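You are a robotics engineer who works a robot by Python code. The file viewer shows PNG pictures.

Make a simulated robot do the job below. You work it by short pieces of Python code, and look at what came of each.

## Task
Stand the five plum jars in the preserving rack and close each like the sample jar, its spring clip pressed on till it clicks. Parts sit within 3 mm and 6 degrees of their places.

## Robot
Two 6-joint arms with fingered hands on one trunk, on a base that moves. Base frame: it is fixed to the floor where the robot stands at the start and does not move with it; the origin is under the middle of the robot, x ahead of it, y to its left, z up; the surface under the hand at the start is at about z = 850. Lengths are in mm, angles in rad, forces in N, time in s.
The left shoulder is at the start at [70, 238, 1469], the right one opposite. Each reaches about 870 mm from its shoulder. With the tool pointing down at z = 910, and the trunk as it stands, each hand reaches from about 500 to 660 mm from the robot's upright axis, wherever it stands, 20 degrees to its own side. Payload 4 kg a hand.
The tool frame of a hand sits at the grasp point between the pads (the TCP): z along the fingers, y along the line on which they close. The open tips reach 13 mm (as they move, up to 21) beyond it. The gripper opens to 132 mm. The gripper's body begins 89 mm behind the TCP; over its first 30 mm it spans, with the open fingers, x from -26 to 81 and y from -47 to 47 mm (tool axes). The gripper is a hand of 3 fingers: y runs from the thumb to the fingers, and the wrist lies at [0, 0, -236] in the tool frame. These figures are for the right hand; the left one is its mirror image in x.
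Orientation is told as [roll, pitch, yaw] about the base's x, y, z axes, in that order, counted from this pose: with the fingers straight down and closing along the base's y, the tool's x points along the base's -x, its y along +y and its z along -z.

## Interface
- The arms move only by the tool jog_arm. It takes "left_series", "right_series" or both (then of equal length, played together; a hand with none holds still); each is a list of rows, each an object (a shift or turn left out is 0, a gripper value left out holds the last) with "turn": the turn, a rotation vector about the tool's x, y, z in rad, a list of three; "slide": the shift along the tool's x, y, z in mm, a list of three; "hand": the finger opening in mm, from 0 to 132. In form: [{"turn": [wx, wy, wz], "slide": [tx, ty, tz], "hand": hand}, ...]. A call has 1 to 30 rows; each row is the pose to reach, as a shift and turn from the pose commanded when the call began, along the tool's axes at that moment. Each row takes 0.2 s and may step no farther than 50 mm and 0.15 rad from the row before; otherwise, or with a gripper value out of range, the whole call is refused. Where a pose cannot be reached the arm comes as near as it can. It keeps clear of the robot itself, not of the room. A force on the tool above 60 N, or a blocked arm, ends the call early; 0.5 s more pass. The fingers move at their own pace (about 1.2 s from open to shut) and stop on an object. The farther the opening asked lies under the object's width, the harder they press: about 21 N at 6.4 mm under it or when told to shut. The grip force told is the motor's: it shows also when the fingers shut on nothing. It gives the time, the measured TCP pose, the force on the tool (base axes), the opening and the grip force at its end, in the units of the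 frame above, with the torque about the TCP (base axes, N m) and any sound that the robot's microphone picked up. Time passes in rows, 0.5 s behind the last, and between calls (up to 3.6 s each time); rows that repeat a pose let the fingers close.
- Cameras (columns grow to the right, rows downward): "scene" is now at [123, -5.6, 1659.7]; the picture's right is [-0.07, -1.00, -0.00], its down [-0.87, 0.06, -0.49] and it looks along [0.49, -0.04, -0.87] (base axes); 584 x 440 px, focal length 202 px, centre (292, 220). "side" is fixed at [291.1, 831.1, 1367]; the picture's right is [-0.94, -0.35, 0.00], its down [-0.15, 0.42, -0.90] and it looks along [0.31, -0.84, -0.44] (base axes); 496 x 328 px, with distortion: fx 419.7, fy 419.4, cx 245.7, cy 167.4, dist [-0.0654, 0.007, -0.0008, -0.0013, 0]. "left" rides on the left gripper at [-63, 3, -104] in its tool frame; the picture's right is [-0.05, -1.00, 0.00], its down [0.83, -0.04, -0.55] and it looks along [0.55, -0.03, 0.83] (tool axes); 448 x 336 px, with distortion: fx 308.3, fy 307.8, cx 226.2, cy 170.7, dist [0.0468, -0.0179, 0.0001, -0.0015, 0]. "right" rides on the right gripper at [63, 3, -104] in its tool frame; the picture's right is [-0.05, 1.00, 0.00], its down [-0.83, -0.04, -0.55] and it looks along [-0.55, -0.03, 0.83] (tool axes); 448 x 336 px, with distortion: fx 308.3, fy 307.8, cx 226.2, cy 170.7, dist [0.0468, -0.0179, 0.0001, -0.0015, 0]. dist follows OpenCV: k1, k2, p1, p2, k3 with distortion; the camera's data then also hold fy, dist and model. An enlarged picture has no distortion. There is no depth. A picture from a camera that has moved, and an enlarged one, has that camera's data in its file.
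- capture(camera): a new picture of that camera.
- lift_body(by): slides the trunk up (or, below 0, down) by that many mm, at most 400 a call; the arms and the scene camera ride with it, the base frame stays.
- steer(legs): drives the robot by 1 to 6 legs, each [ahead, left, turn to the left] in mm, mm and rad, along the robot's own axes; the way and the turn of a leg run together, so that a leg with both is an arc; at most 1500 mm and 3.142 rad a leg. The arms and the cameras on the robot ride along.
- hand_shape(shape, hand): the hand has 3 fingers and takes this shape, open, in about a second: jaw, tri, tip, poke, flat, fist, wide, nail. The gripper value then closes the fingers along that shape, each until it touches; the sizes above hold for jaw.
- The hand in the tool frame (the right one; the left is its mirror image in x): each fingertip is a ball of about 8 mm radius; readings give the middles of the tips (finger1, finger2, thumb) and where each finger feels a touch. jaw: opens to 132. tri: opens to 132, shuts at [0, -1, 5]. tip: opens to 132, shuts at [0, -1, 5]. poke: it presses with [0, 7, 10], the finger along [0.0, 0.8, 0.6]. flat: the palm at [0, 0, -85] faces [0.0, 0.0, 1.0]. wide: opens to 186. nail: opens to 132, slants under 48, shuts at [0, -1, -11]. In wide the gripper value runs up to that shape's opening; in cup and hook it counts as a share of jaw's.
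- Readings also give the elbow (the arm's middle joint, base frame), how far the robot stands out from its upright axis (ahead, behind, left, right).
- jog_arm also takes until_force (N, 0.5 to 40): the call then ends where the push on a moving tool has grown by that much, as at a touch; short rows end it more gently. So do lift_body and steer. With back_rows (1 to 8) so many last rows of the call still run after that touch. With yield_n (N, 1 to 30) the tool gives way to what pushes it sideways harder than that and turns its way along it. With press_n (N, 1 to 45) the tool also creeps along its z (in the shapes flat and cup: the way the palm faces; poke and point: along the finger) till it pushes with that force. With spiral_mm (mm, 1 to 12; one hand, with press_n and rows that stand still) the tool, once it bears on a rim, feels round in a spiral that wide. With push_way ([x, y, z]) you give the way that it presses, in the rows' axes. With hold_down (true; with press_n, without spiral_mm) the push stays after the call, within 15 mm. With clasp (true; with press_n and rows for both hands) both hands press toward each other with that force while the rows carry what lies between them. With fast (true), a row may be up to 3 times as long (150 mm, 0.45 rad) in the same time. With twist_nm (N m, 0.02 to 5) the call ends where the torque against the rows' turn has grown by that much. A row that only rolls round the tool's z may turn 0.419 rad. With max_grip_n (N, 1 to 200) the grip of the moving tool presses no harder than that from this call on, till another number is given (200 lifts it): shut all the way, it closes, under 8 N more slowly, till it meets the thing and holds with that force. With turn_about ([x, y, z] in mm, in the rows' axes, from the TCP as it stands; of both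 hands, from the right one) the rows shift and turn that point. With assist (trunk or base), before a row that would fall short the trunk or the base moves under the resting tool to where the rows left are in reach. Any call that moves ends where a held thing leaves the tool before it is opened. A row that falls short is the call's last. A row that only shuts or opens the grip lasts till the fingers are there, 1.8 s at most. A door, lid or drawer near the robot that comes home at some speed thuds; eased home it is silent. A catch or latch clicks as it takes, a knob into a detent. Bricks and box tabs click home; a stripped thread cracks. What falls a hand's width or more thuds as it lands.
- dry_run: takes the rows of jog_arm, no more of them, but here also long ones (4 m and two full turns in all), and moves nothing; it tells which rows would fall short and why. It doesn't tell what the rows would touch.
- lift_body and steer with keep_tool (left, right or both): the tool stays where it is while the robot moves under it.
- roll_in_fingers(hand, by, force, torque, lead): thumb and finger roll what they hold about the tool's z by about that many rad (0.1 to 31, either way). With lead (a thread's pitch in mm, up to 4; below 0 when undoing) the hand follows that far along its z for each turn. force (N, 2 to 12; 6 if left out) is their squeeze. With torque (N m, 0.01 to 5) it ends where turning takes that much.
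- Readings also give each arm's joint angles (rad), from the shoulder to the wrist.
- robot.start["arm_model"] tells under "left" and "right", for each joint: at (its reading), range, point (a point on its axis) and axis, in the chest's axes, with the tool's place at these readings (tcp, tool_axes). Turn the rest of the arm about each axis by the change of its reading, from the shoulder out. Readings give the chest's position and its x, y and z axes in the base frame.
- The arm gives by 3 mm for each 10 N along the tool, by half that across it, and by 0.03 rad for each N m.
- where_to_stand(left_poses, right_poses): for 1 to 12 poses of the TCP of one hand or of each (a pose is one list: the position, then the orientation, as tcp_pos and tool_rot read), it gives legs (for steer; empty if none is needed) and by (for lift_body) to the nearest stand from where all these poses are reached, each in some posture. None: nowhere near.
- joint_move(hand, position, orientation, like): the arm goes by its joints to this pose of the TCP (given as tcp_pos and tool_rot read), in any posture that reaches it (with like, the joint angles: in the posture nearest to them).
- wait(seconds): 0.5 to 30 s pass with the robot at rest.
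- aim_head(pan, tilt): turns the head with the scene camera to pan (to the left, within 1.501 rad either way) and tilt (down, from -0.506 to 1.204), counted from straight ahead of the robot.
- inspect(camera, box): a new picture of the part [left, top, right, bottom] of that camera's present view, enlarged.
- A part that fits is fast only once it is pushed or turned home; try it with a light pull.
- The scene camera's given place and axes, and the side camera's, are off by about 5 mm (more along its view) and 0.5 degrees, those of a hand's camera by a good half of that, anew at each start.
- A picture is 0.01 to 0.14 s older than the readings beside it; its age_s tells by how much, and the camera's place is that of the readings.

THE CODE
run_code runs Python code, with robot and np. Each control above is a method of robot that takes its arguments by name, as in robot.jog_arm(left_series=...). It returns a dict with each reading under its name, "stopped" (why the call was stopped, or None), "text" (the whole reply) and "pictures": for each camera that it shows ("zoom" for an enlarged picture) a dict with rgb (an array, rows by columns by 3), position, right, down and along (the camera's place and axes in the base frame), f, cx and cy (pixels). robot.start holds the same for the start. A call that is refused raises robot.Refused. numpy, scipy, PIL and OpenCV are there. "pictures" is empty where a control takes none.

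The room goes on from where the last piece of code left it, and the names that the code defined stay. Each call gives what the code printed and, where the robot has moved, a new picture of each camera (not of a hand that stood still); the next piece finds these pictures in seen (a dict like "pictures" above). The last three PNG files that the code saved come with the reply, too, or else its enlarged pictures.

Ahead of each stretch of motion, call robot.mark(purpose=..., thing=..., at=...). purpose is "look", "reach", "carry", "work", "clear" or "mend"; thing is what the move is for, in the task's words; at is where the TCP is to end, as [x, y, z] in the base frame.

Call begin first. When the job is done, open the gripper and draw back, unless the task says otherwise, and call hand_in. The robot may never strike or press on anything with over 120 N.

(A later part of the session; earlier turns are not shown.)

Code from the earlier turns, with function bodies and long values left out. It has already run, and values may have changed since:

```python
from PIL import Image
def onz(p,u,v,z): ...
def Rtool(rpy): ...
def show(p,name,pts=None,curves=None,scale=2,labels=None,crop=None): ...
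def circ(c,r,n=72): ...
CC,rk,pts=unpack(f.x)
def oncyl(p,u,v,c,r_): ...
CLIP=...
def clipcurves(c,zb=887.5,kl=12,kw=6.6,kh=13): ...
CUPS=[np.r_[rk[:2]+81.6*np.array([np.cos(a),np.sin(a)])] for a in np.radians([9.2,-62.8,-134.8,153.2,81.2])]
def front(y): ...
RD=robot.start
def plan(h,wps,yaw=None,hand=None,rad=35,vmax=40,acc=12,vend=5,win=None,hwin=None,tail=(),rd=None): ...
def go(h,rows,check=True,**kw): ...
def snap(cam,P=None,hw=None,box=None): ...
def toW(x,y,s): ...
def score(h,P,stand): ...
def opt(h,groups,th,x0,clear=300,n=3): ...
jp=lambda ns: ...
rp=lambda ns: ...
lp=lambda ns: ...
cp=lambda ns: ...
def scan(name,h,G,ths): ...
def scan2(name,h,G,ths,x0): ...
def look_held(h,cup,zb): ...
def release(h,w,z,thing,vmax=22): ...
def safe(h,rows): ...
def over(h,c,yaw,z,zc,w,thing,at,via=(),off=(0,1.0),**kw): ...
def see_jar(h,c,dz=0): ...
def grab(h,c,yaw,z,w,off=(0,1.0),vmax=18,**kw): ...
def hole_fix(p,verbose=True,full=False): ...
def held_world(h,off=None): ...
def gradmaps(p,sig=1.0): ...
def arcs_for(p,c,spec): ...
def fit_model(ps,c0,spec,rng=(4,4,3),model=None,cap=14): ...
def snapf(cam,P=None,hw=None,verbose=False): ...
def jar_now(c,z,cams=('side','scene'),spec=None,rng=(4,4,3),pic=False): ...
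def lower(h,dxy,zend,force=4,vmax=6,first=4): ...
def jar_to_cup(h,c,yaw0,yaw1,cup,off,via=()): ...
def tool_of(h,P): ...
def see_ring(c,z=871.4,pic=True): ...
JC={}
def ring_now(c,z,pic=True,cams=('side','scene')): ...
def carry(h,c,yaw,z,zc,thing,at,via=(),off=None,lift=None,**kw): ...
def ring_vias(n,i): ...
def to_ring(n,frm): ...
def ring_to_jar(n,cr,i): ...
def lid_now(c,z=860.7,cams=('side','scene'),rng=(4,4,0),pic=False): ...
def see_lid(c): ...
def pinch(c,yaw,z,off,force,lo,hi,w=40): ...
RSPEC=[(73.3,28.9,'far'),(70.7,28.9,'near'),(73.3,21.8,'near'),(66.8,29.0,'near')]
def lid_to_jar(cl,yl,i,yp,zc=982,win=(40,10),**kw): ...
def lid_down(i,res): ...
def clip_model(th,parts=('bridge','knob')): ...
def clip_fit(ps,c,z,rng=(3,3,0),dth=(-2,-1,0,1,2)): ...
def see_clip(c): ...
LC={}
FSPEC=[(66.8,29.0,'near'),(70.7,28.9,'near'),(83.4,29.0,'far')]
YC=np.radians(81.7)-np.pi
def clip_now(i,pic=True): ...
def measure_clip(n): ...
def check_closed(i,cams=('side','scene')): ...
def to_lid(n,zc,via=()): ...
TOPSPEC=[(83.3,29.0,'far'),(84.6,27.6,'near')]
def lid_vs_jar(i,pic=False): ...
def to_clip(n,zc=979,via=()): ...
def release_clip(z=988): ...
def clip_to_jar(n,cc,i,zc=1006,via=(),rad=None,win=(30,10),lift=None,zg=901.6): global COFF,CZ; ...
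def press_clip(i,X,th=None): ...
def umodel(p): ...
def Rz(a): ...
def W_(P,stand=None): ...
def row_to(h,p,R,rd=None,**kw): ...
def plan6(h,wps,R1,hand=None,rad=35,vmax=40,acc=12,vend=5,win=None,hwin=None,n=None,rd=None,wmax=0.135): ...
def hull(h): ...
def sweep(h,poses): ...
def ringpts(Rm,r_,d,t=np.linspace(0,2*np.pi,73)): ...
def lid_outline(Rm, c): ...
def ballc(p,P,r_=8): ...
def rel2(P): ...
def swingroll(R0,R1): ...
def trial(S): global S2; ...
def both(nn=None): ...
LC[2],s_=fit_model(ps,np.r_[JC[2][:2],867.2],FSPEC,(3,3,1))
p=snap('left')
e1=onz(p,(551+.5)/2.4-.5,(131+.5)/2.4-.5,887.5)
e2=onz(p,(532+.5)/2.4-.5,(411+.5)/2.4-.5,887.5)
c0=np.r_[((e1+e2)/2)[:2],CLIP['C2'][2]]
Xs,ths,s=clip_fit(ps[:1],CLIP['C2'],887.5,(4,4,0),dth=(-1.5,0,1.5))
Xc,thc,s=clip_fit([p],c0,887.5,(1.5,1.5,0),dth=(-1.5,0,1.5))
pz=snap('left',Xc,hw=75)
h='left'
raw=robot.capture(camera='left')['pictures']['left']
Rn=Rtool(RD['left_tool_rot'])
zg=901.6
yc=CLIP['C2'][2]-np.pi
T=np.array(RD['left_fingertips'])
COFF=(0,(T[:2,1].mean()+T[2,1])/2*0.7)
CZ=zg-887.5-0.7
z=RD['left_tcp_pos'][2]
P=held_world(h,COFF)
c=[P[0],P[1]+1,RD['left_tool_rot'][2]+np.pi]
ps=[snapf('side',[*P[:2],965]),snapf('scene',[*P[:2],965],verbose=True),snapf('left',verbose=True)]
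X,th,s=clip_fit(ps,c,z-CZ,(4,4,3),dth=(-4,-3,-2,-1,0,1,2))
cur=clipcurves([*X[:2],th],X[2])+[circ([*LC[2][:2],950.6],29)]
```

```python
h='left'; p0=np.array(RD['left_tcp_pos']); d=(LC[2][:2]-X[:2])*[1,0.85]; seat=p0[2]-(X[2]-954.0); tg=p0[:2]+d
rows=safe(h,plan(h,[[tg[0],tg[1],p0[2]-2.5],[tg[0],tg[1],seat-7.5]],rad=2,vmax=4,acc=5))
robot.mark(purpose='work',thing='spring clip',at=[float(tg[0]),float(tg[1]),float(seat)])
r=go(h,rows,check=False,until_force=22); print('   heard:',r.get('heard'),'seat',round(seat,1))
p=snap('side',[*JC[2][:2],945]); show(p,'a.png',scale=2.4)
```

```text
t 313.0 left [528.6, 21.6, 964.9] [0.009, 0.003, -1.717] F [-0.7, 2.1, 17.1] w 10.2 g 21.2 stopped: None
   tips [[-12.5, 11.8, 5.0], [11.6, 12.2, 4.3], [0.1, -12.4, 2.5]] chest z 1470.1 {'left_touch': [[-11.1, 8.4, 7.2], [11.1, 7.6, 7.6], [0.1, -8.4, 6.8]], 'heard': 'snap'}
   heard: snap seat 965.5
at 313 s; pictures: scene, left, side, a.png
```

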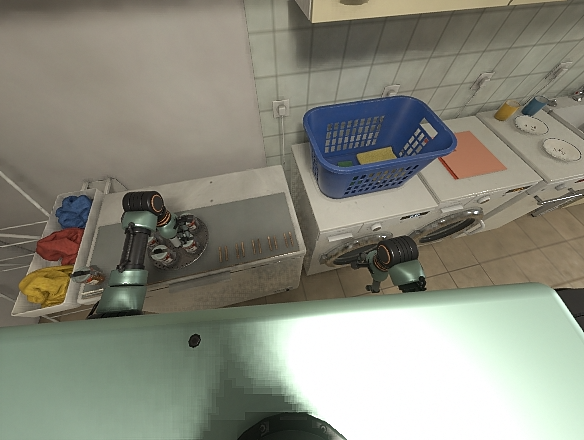

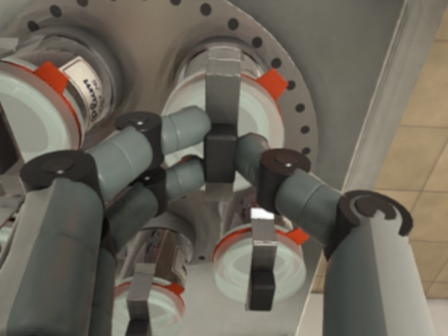

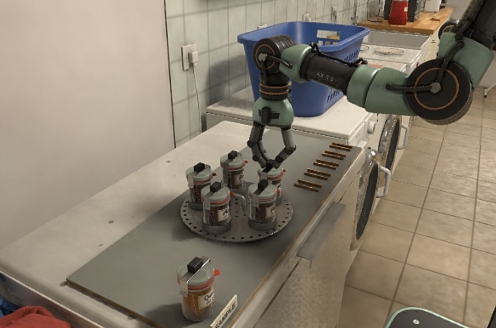

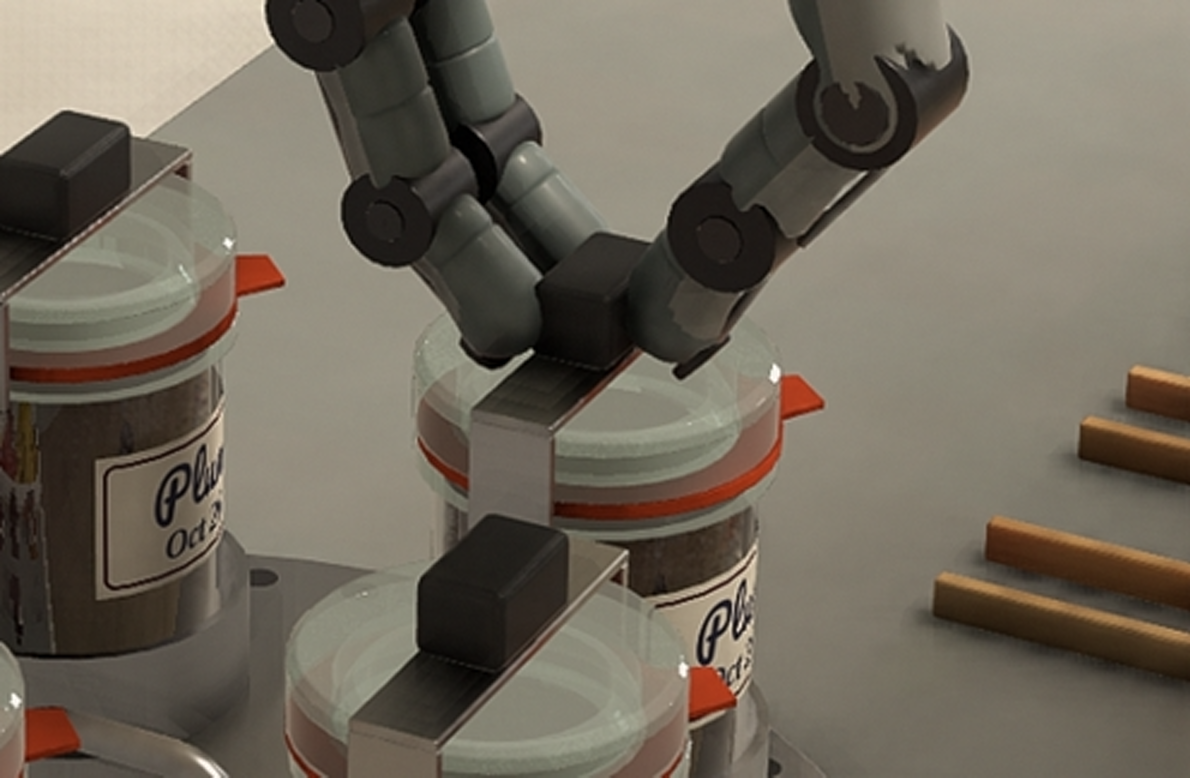

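```python
ps=[snap('side',[*JC[2][:2],930]),snapf('scene',[*JC[2][:2],930],verbose=True),snapf('left',verbose=True)]
Xj,sj=fit_model(ps,np.r_[LC[2][:2],867.2],FSPEC,(3,3,1)); print('jar 2',Xj.round(1),sj,'off cup',(Xj[:2]-CUPS[2]).round(1))
Xc,thc,s=clip_fit(ps,[*Xj[:2],np.radians(81.7)],954,(3,3,2.5),dth=(-3,-1.5,0,1.5,3)); print('clip',Xc.round(1),np.degrees(thc).round(1),s,'height',(Xc[2]-Xj[2]).round(1))
LC[2]=Xj
h='left'; p0=np.array(RD['left_tcp_pos']); u=0.5*RD['left_ft_force'][2]
rd=dict(RD); rows=plan(h,[[p0[0],p0[1],1000],W_([285,310,975])],hand=60,rad=22,vmax=32,acc=9,hwin=(45,20),rd={**RD,'left_gripper_width':28.0})
for row in rows: row['slide'][2]-=u
rows=[{'slide':[0,0,-u*.9]},{'slide':[0,0,-u*.9],'hand':28.0}]+rows
print(plan.W.round()); print(robot.dry_run(left_series=rows)['text'])
```

```text
holes 17 shift [-0.19  1.31] mad [0.06 0.1 ]
   holes 7 shift [-0.65  1.73] mad [0.24 0.25]
jar 2 [528.7  23.3 866.8] 0.51 off cup [-0.6 -0.5]
clip [528.8  23.1 954.2] 81.7 0.49 height 87.4
[[529.  22. 973.]
 [527.  22. 989.]
 [506.  21. 997.]
 [477.  20. 993.]
 [447.  20. 989.]
 [419.  19. 985.]
 [396.  18. 982.]
 [377.  18. 979.]
 [363.  18. 977.]
 [353.  17. 976.]
 [349.  17. 975.]]
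every row is in reach
left fingertips at the last pose, as now bent (base frame): [[358.0, 4.0, 973.0], [362.0, 28.0, 973.0], [335.0, 19.0, 975.0]]
at 313 s; pictures: scene, side, 1088_zoom.png, 1090_zoom.png, 1092_zoom.png
```

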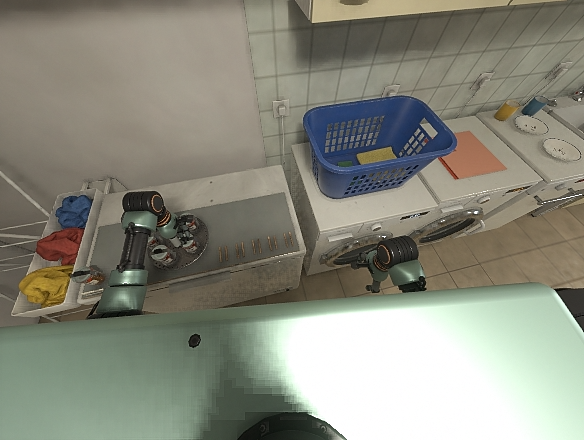

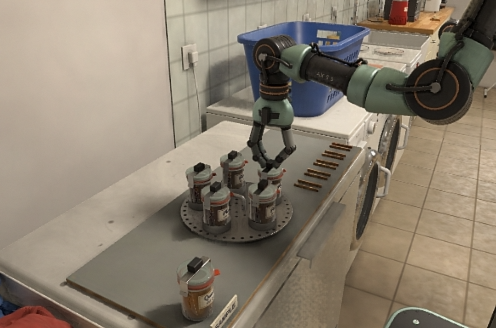

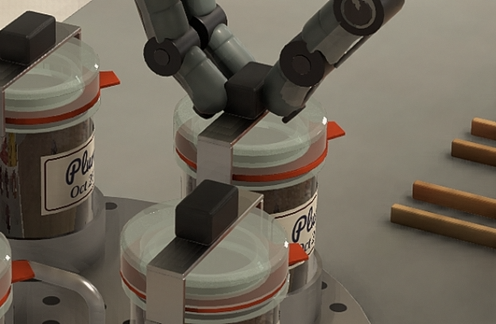

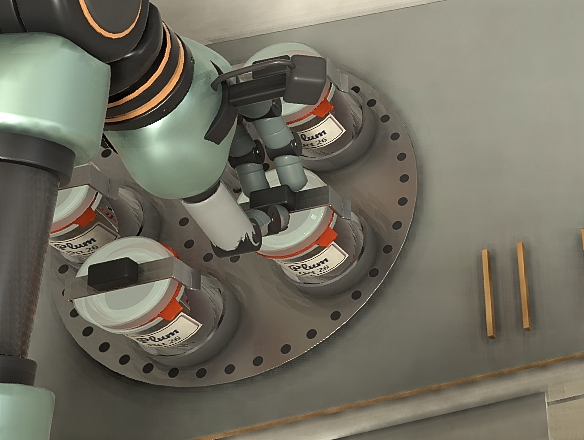

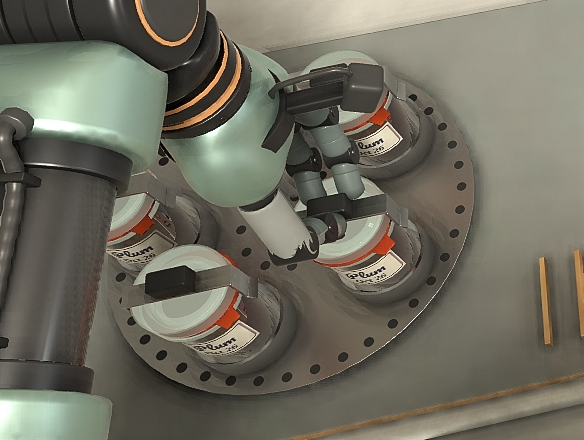

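```python
end=W_([285,310,975])
rows=plan(h,[[p0[0],p0[1],1010],end],hand=60,rad=16,vmax=30,acc=7,hwin=(55,20),rd={**RD,'left_gripper_width':28.0})
for row in rows: row['slide'][2]-=u
rows=[{'slide':[0,0,-u*.9]},{'slide':[0,0,-u*.9],'hand':28.0}]+rows
print(plan.W.round()[:6]); safe(h,rows)
robot.mark(purpose='clear',thing='spring clip',at=[float(v) for v in end])
r=go(h,rows,check=False)
for i in range(5):
    ps=[snapf(k,[*JC[i][:2],945]) for k in('side','scene')]
    Xj,sj=fit_model(ps,np.r_[LC[i][:2],867.2],FSPEC,(3,3,1))
    X,th,s=clip_fit(ps,[*Xj[:2],np.radians(81.7)],953.8,(3,3,2.5),dth=(-6,-4.5,-3,-1.5,0,1.5,3,4.5))
    print('jar',i,'off cup',(Xj[:2]-CUPS[i]).round(1),'z0',Xj[2].round(1),sj,'| clip off jar',(X[:2]-Xj[:2]).round(1),'height',(X[2]-Xj[2]).round(1),'yaw',np.degrees(th).round(1),s)
ps=[snapf(k,[534.5,383.7,938]) for k in('side','scene')]
Xj,sj=fit_model(ps,np.r_[534.5,383.7,860.7],FSPEC,(3,3,1)); X,th,s=clip_fit(ps,[*Xj[:2],np.radians(81.7)],947.5,(3,3,2.5),dth=(-4.5,-3,-1.5,0,1.5,3,4.5))
print('sample',Xj.round(1),sj,'clip off',(X[:2]-Xj[:2]).round(1),'height',(X[2]-Xj[2]).round(1),'yaw',np.degrees(th).round(1),s)
show(snap('side',[rk[0],rk[1],915],hw=68),'a.png',scale=2.8)
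show(snap('scene',[rk[0],rk[1],910],hw=49),'b.png',scale=2.3)
show(snap('side',[534,384,905],hw=60),'c.png',scale=2)
```

```text
[[ 529.   22.  971.]
 [ 529.   22.  983.]
 [ 527.   22. 1001.]
 [ 506.   21. 1006.]
 [ 479.   20. 1000.]
 [ 451.   20.  995.]]
t 317.7 left [347.9, 17.9, 977.0] [-0.002, 0.002, -1.713] F [-0.2, 0.5, 0.5] w 59.2 g 0.1 stopped: None
   tips [[-12.2, 38.2, 4.8], [11.8, 36.7, 5.0], [0.0, -38.9, 4.0]] chest z 1467.6 {}
jar 0 off cup [1.5 0.9] z0 867.3 0.62 | clip off jar [-1.2 -0.1] height 87.2 yaw 77.2 0.63
jar 1 off cup [0.2 1.2] z0 867.2 0.62 | clip off jar [-0.4 -0.2] height 87.1 yaw 81.7 0.62
jar 2 off cup [-0.9 -0.6] z0 867.0 0.6 | clip off jar [-0.5 -0.1] height 87.5 yaw 81.7 0.61
jar 3 off cup [1.  0.4] z0 866.6 0.45 | clip off jar [ 0.  -0.2] height 87.3 yaw 83.2 0.33
jar 4 off cup [0.2 0.4] z0 867.1 0.66 | clip off jar [-0.4  0. ] height 87.2 yaw 80.2 0.63
sample [534.2 384.1 860.1] 0.58 clip off [0.2 0. ] height 87.0 yaw 81.7 0.67
at 318 s; pictures: scene, left, side, a.png, b.png, c.png
```

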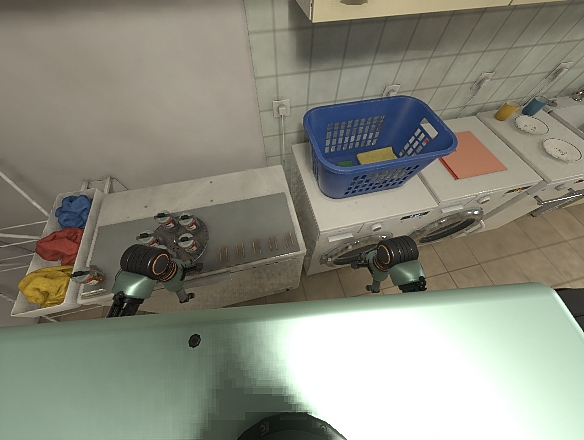

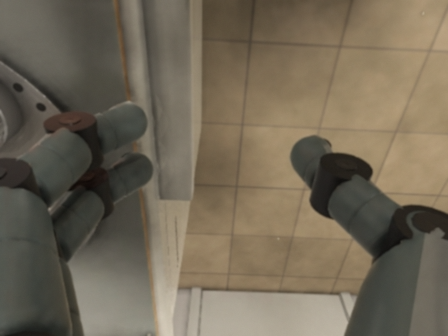

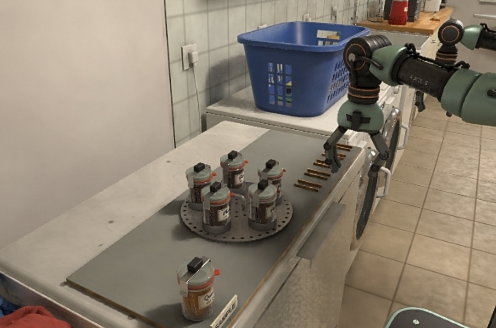

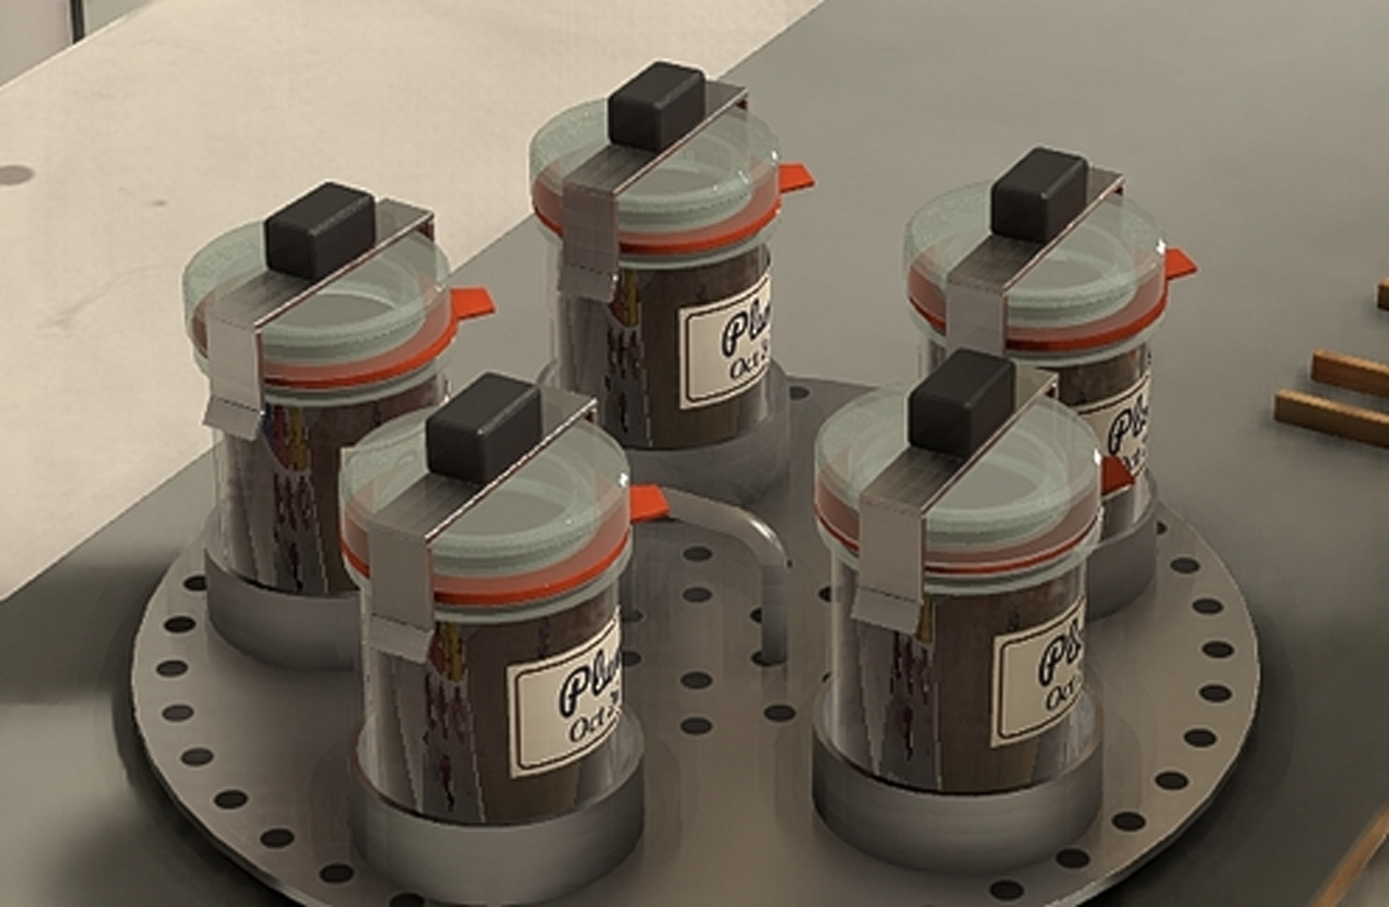

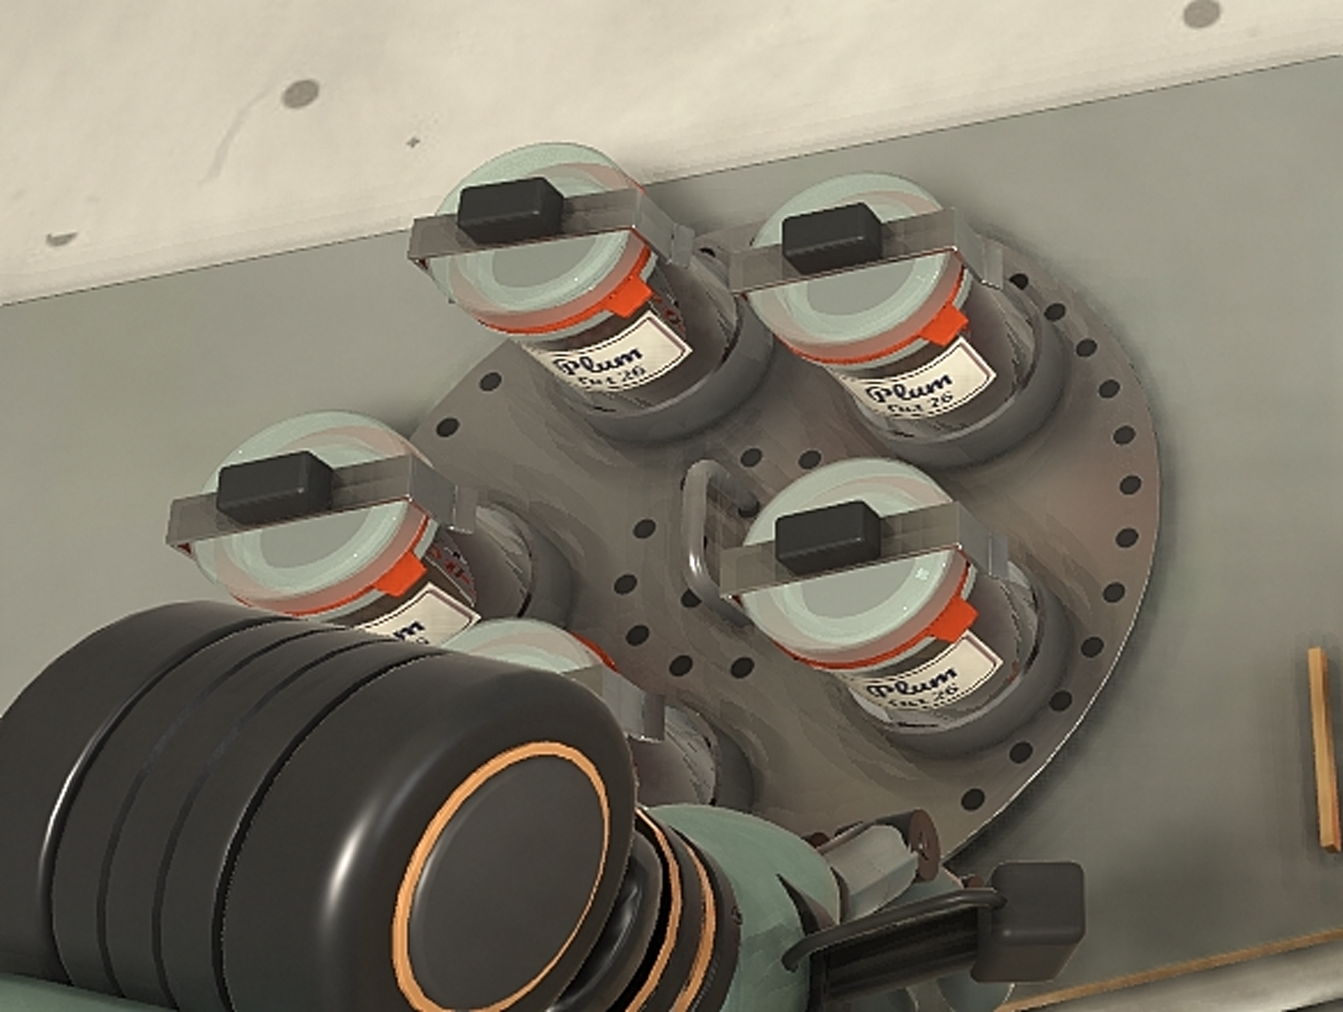

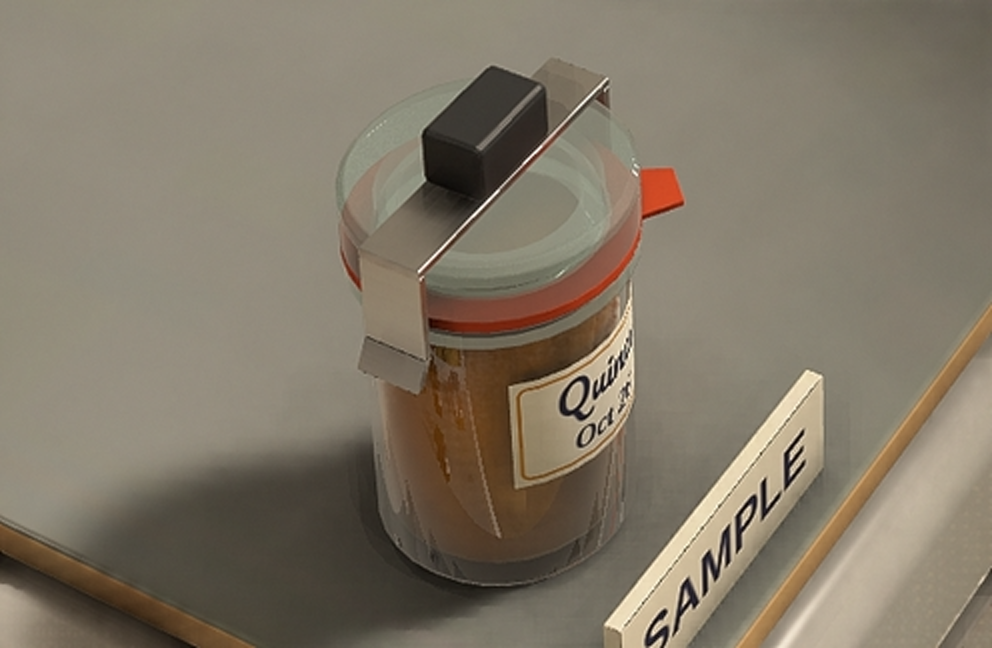

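```python
print(RSPEC,FSPEC)
ims=[]
for c,z in[(JC[i][:2],925) for i in range(5)]+[(np.array([534.3,384.0]),918)]:
    p=snap('side',[*c,z],hw=28 if c[1]<300 else 40); ims.append(show(p,None,scale=1.5)); 
Image.fromarray(np.vstack([np.hstack(ims[0:2]),np.hstack(ims[2:4]),np.hstack(ims[4:6])])).save('a.png')
ps=[snapf(k,[*JC[0][:2],950]) for k in('side','scene')]
for sel in([0],[1],[0,1]):
    X,th,s=clip_fit([ps[k] for k in sel],[668,95.3,np.radians(78.5)],954.3,(1.5,1.5,0.5),dth=np.arange(-4,4.1,.5)); print(sel,X.round(1),np.degrees(th).round(1),s)
```

```text
[(73.3, 28.9, 'far'), (70.7, 28.9, 'near'), (73.3, 21.8, 'near'), (66.8, 29.0, 'near')] [(66.8, 29.0, 'near'), (70.7, 28.9, 'near'), (83.4, 29.0, 'far')]
[0] [668.4  95.3 954.6] 78.5 0.65
[1] [667.9  95.8 954.2] 78.0 0.65
[0, 1] [667.6  95.6 954.6] 77.0 0.62
at 318 s; pictures: a.png
```

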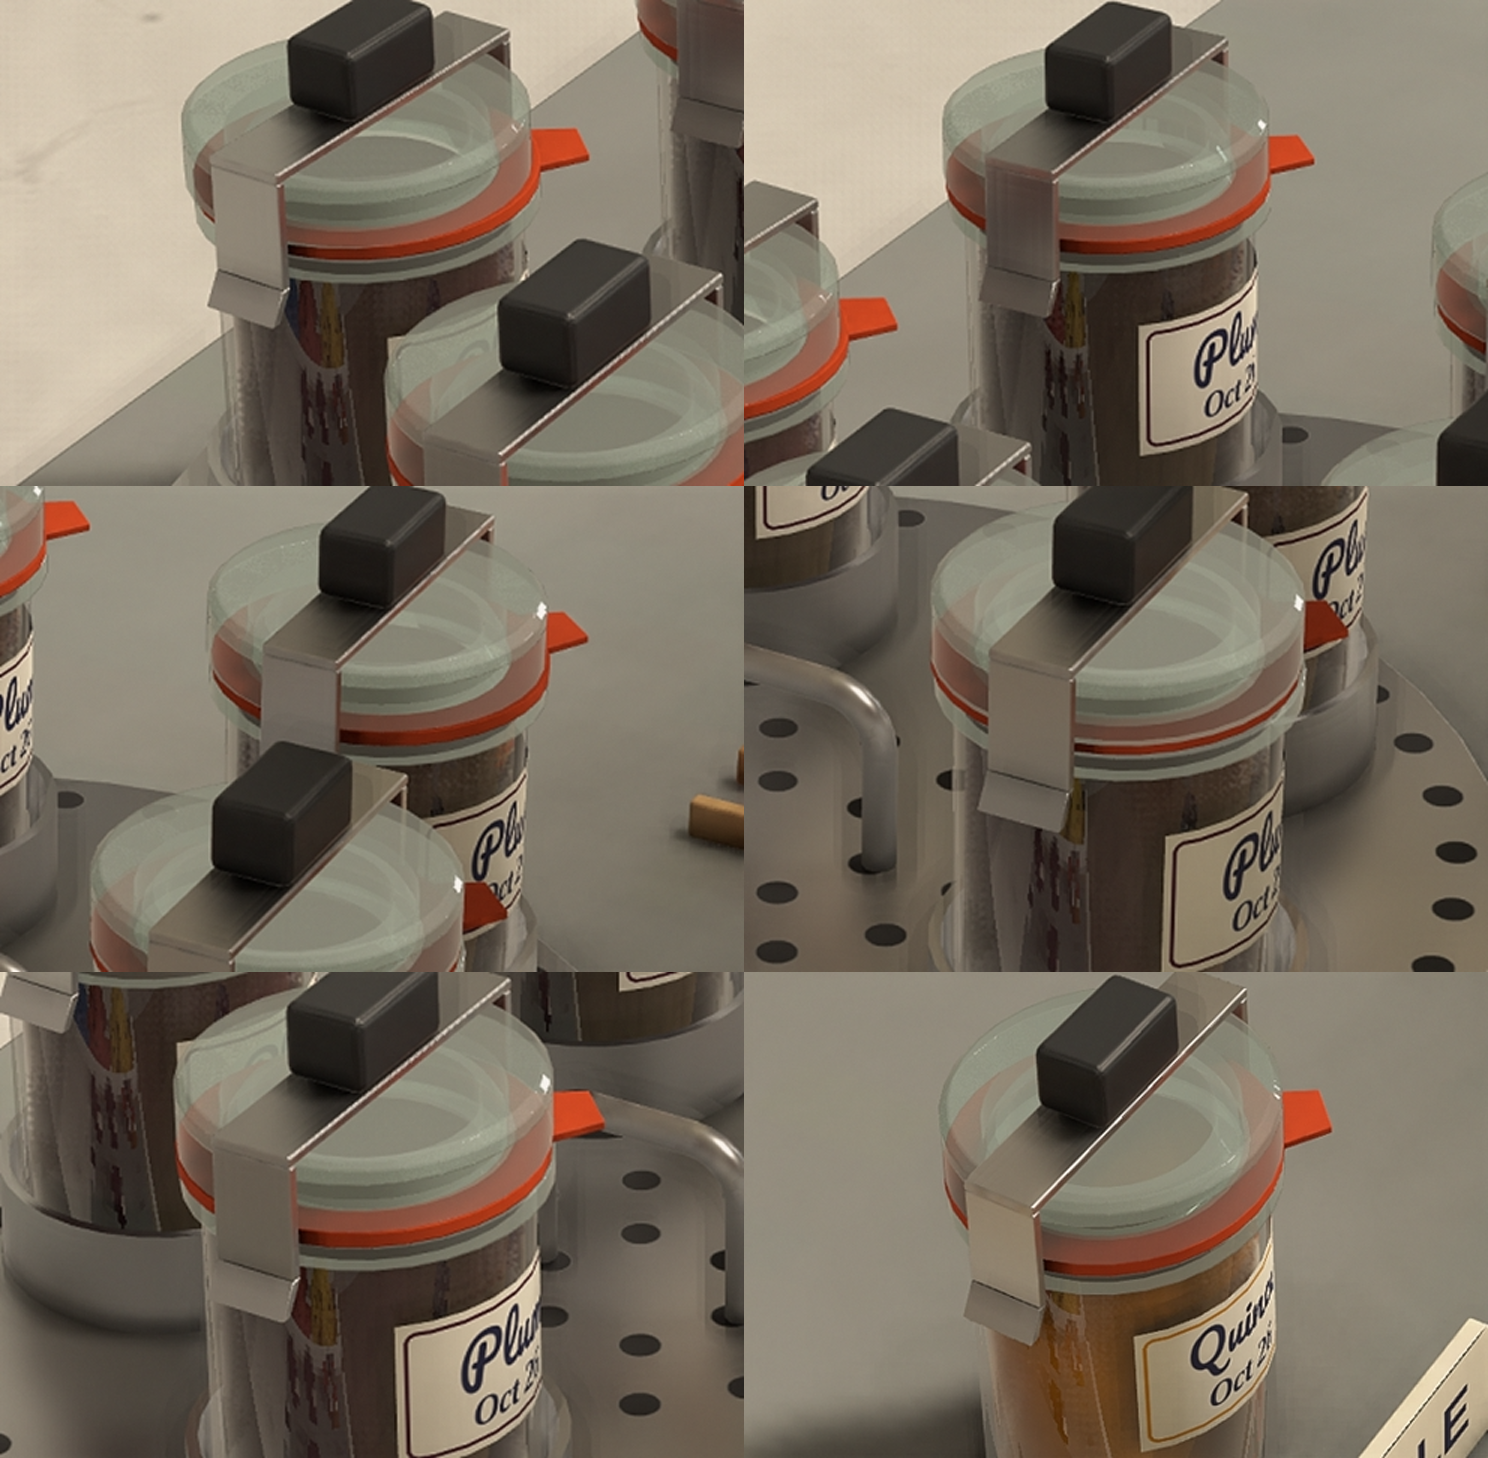

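```python
tiles={0:((388,340),((579,129),(589,157))),1:((394,327),((554,135),(570,160))),2:(None,((565,126),(588,149))),3:((421,352),((580,115),(606,141))),4:((394,357),((595,118),(607,149))),'S':((391,369),((577,117),(589,152)))}
for k_,(lab,tab) in tiles.items():
    c=np.array([534.3,384.0]) if k_=='S' else JC[k_][:2]; z0=860.7 if k_=='S' else 867.2
    p=snap('side',[*c,918 if k_=='S' else 925],hw=40 if k_=='S' else 28)
    ps=[snapf(q,[*c,z0+73]) for q in('side','scene')]
    Xj,sj=fit_model(ps,np.r_[c,z0],[(66.8,29.0,'near'),(69.6,29.0,'near')],(2.5,2.5,0))
    Xl,sl=fit_model(ps,np.r_[c,z0],TOPSPEC+[(73.4,29.0,'near')],(3,3,0),cap=10)
    f_=lambda u:(u+.5)/1.5-.5
    T=np.mean([onz(p,f_(u),f_(v),z0+73) for u,v in tab],0)-Xj
    print(k_,'jar off cup',None if k_=='S' else (Xj[:2]-CUPS[k_]).round(1),sj,'lid off jar',(Xl-Xj)[:2].round(1),sl,'label edge',None if lab is None else oncyl(p,f_(lab[0]),f_(lab[1]),Xj[:2],26.3),'tab',round(np.degrees(np.arctan2(T[1],T[0]))%360,1),round(np.linalg.norm(T[:2]),1))
```

```text
0 jar off cup [1.4 0.4] 0.61 lid off jar [1.  0.9] 0.63 label edge (np.float64(123.0), np.float64(920.8)) tab 212.3 37.2
1 jar off cup [0.8 0.6] 0.64 lid off jar [-0.5  0.9] 0.61 label edge (np.float64(123.6), np.float64(921.2)) tab 212.6 36.3
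2 jar off cup [-0.8 -1.2] 0.62 lid off jar [0.1 1. ] 0.61 label edge None tab 216.7 36.2
3 jar off cup [0.6 0.2] 0.43 lid off jar [0.5 0.4] 0.47 label edge (np.float64(124.8), np.float64(921.0)) tab 216.7 36.0
4 jar off cup [0.5 0.4] 0.61 lid off jar [-0.5  0.4] 0.58 label edge (np.float64(122.9), np.float64(921.1)) tab 214.1 37.2
S jar off cup None 0.56 lid off jar [-0.2  0. ] 0.5 label edge (np.float64(122.2), np.float64(914.1)) tab 215.5 37.0
at 318 s; pictures: 1202_zoom.png, 1204_zoom.png, 1206_zoom.png
```

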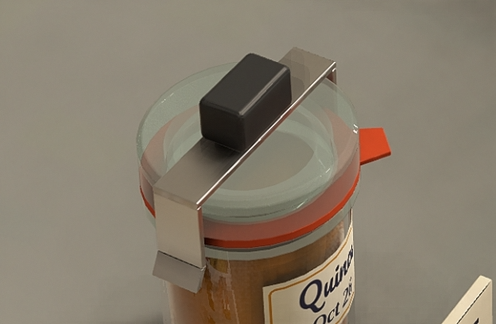

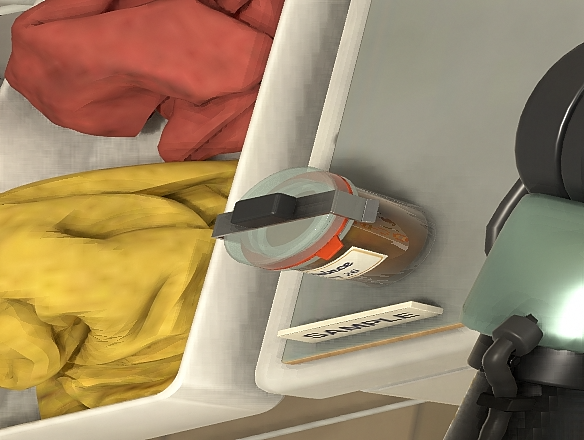

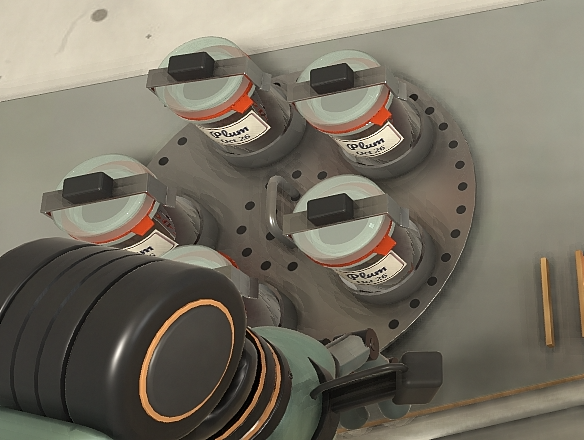

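Request:
hand_in()

```text
Handed in.
```

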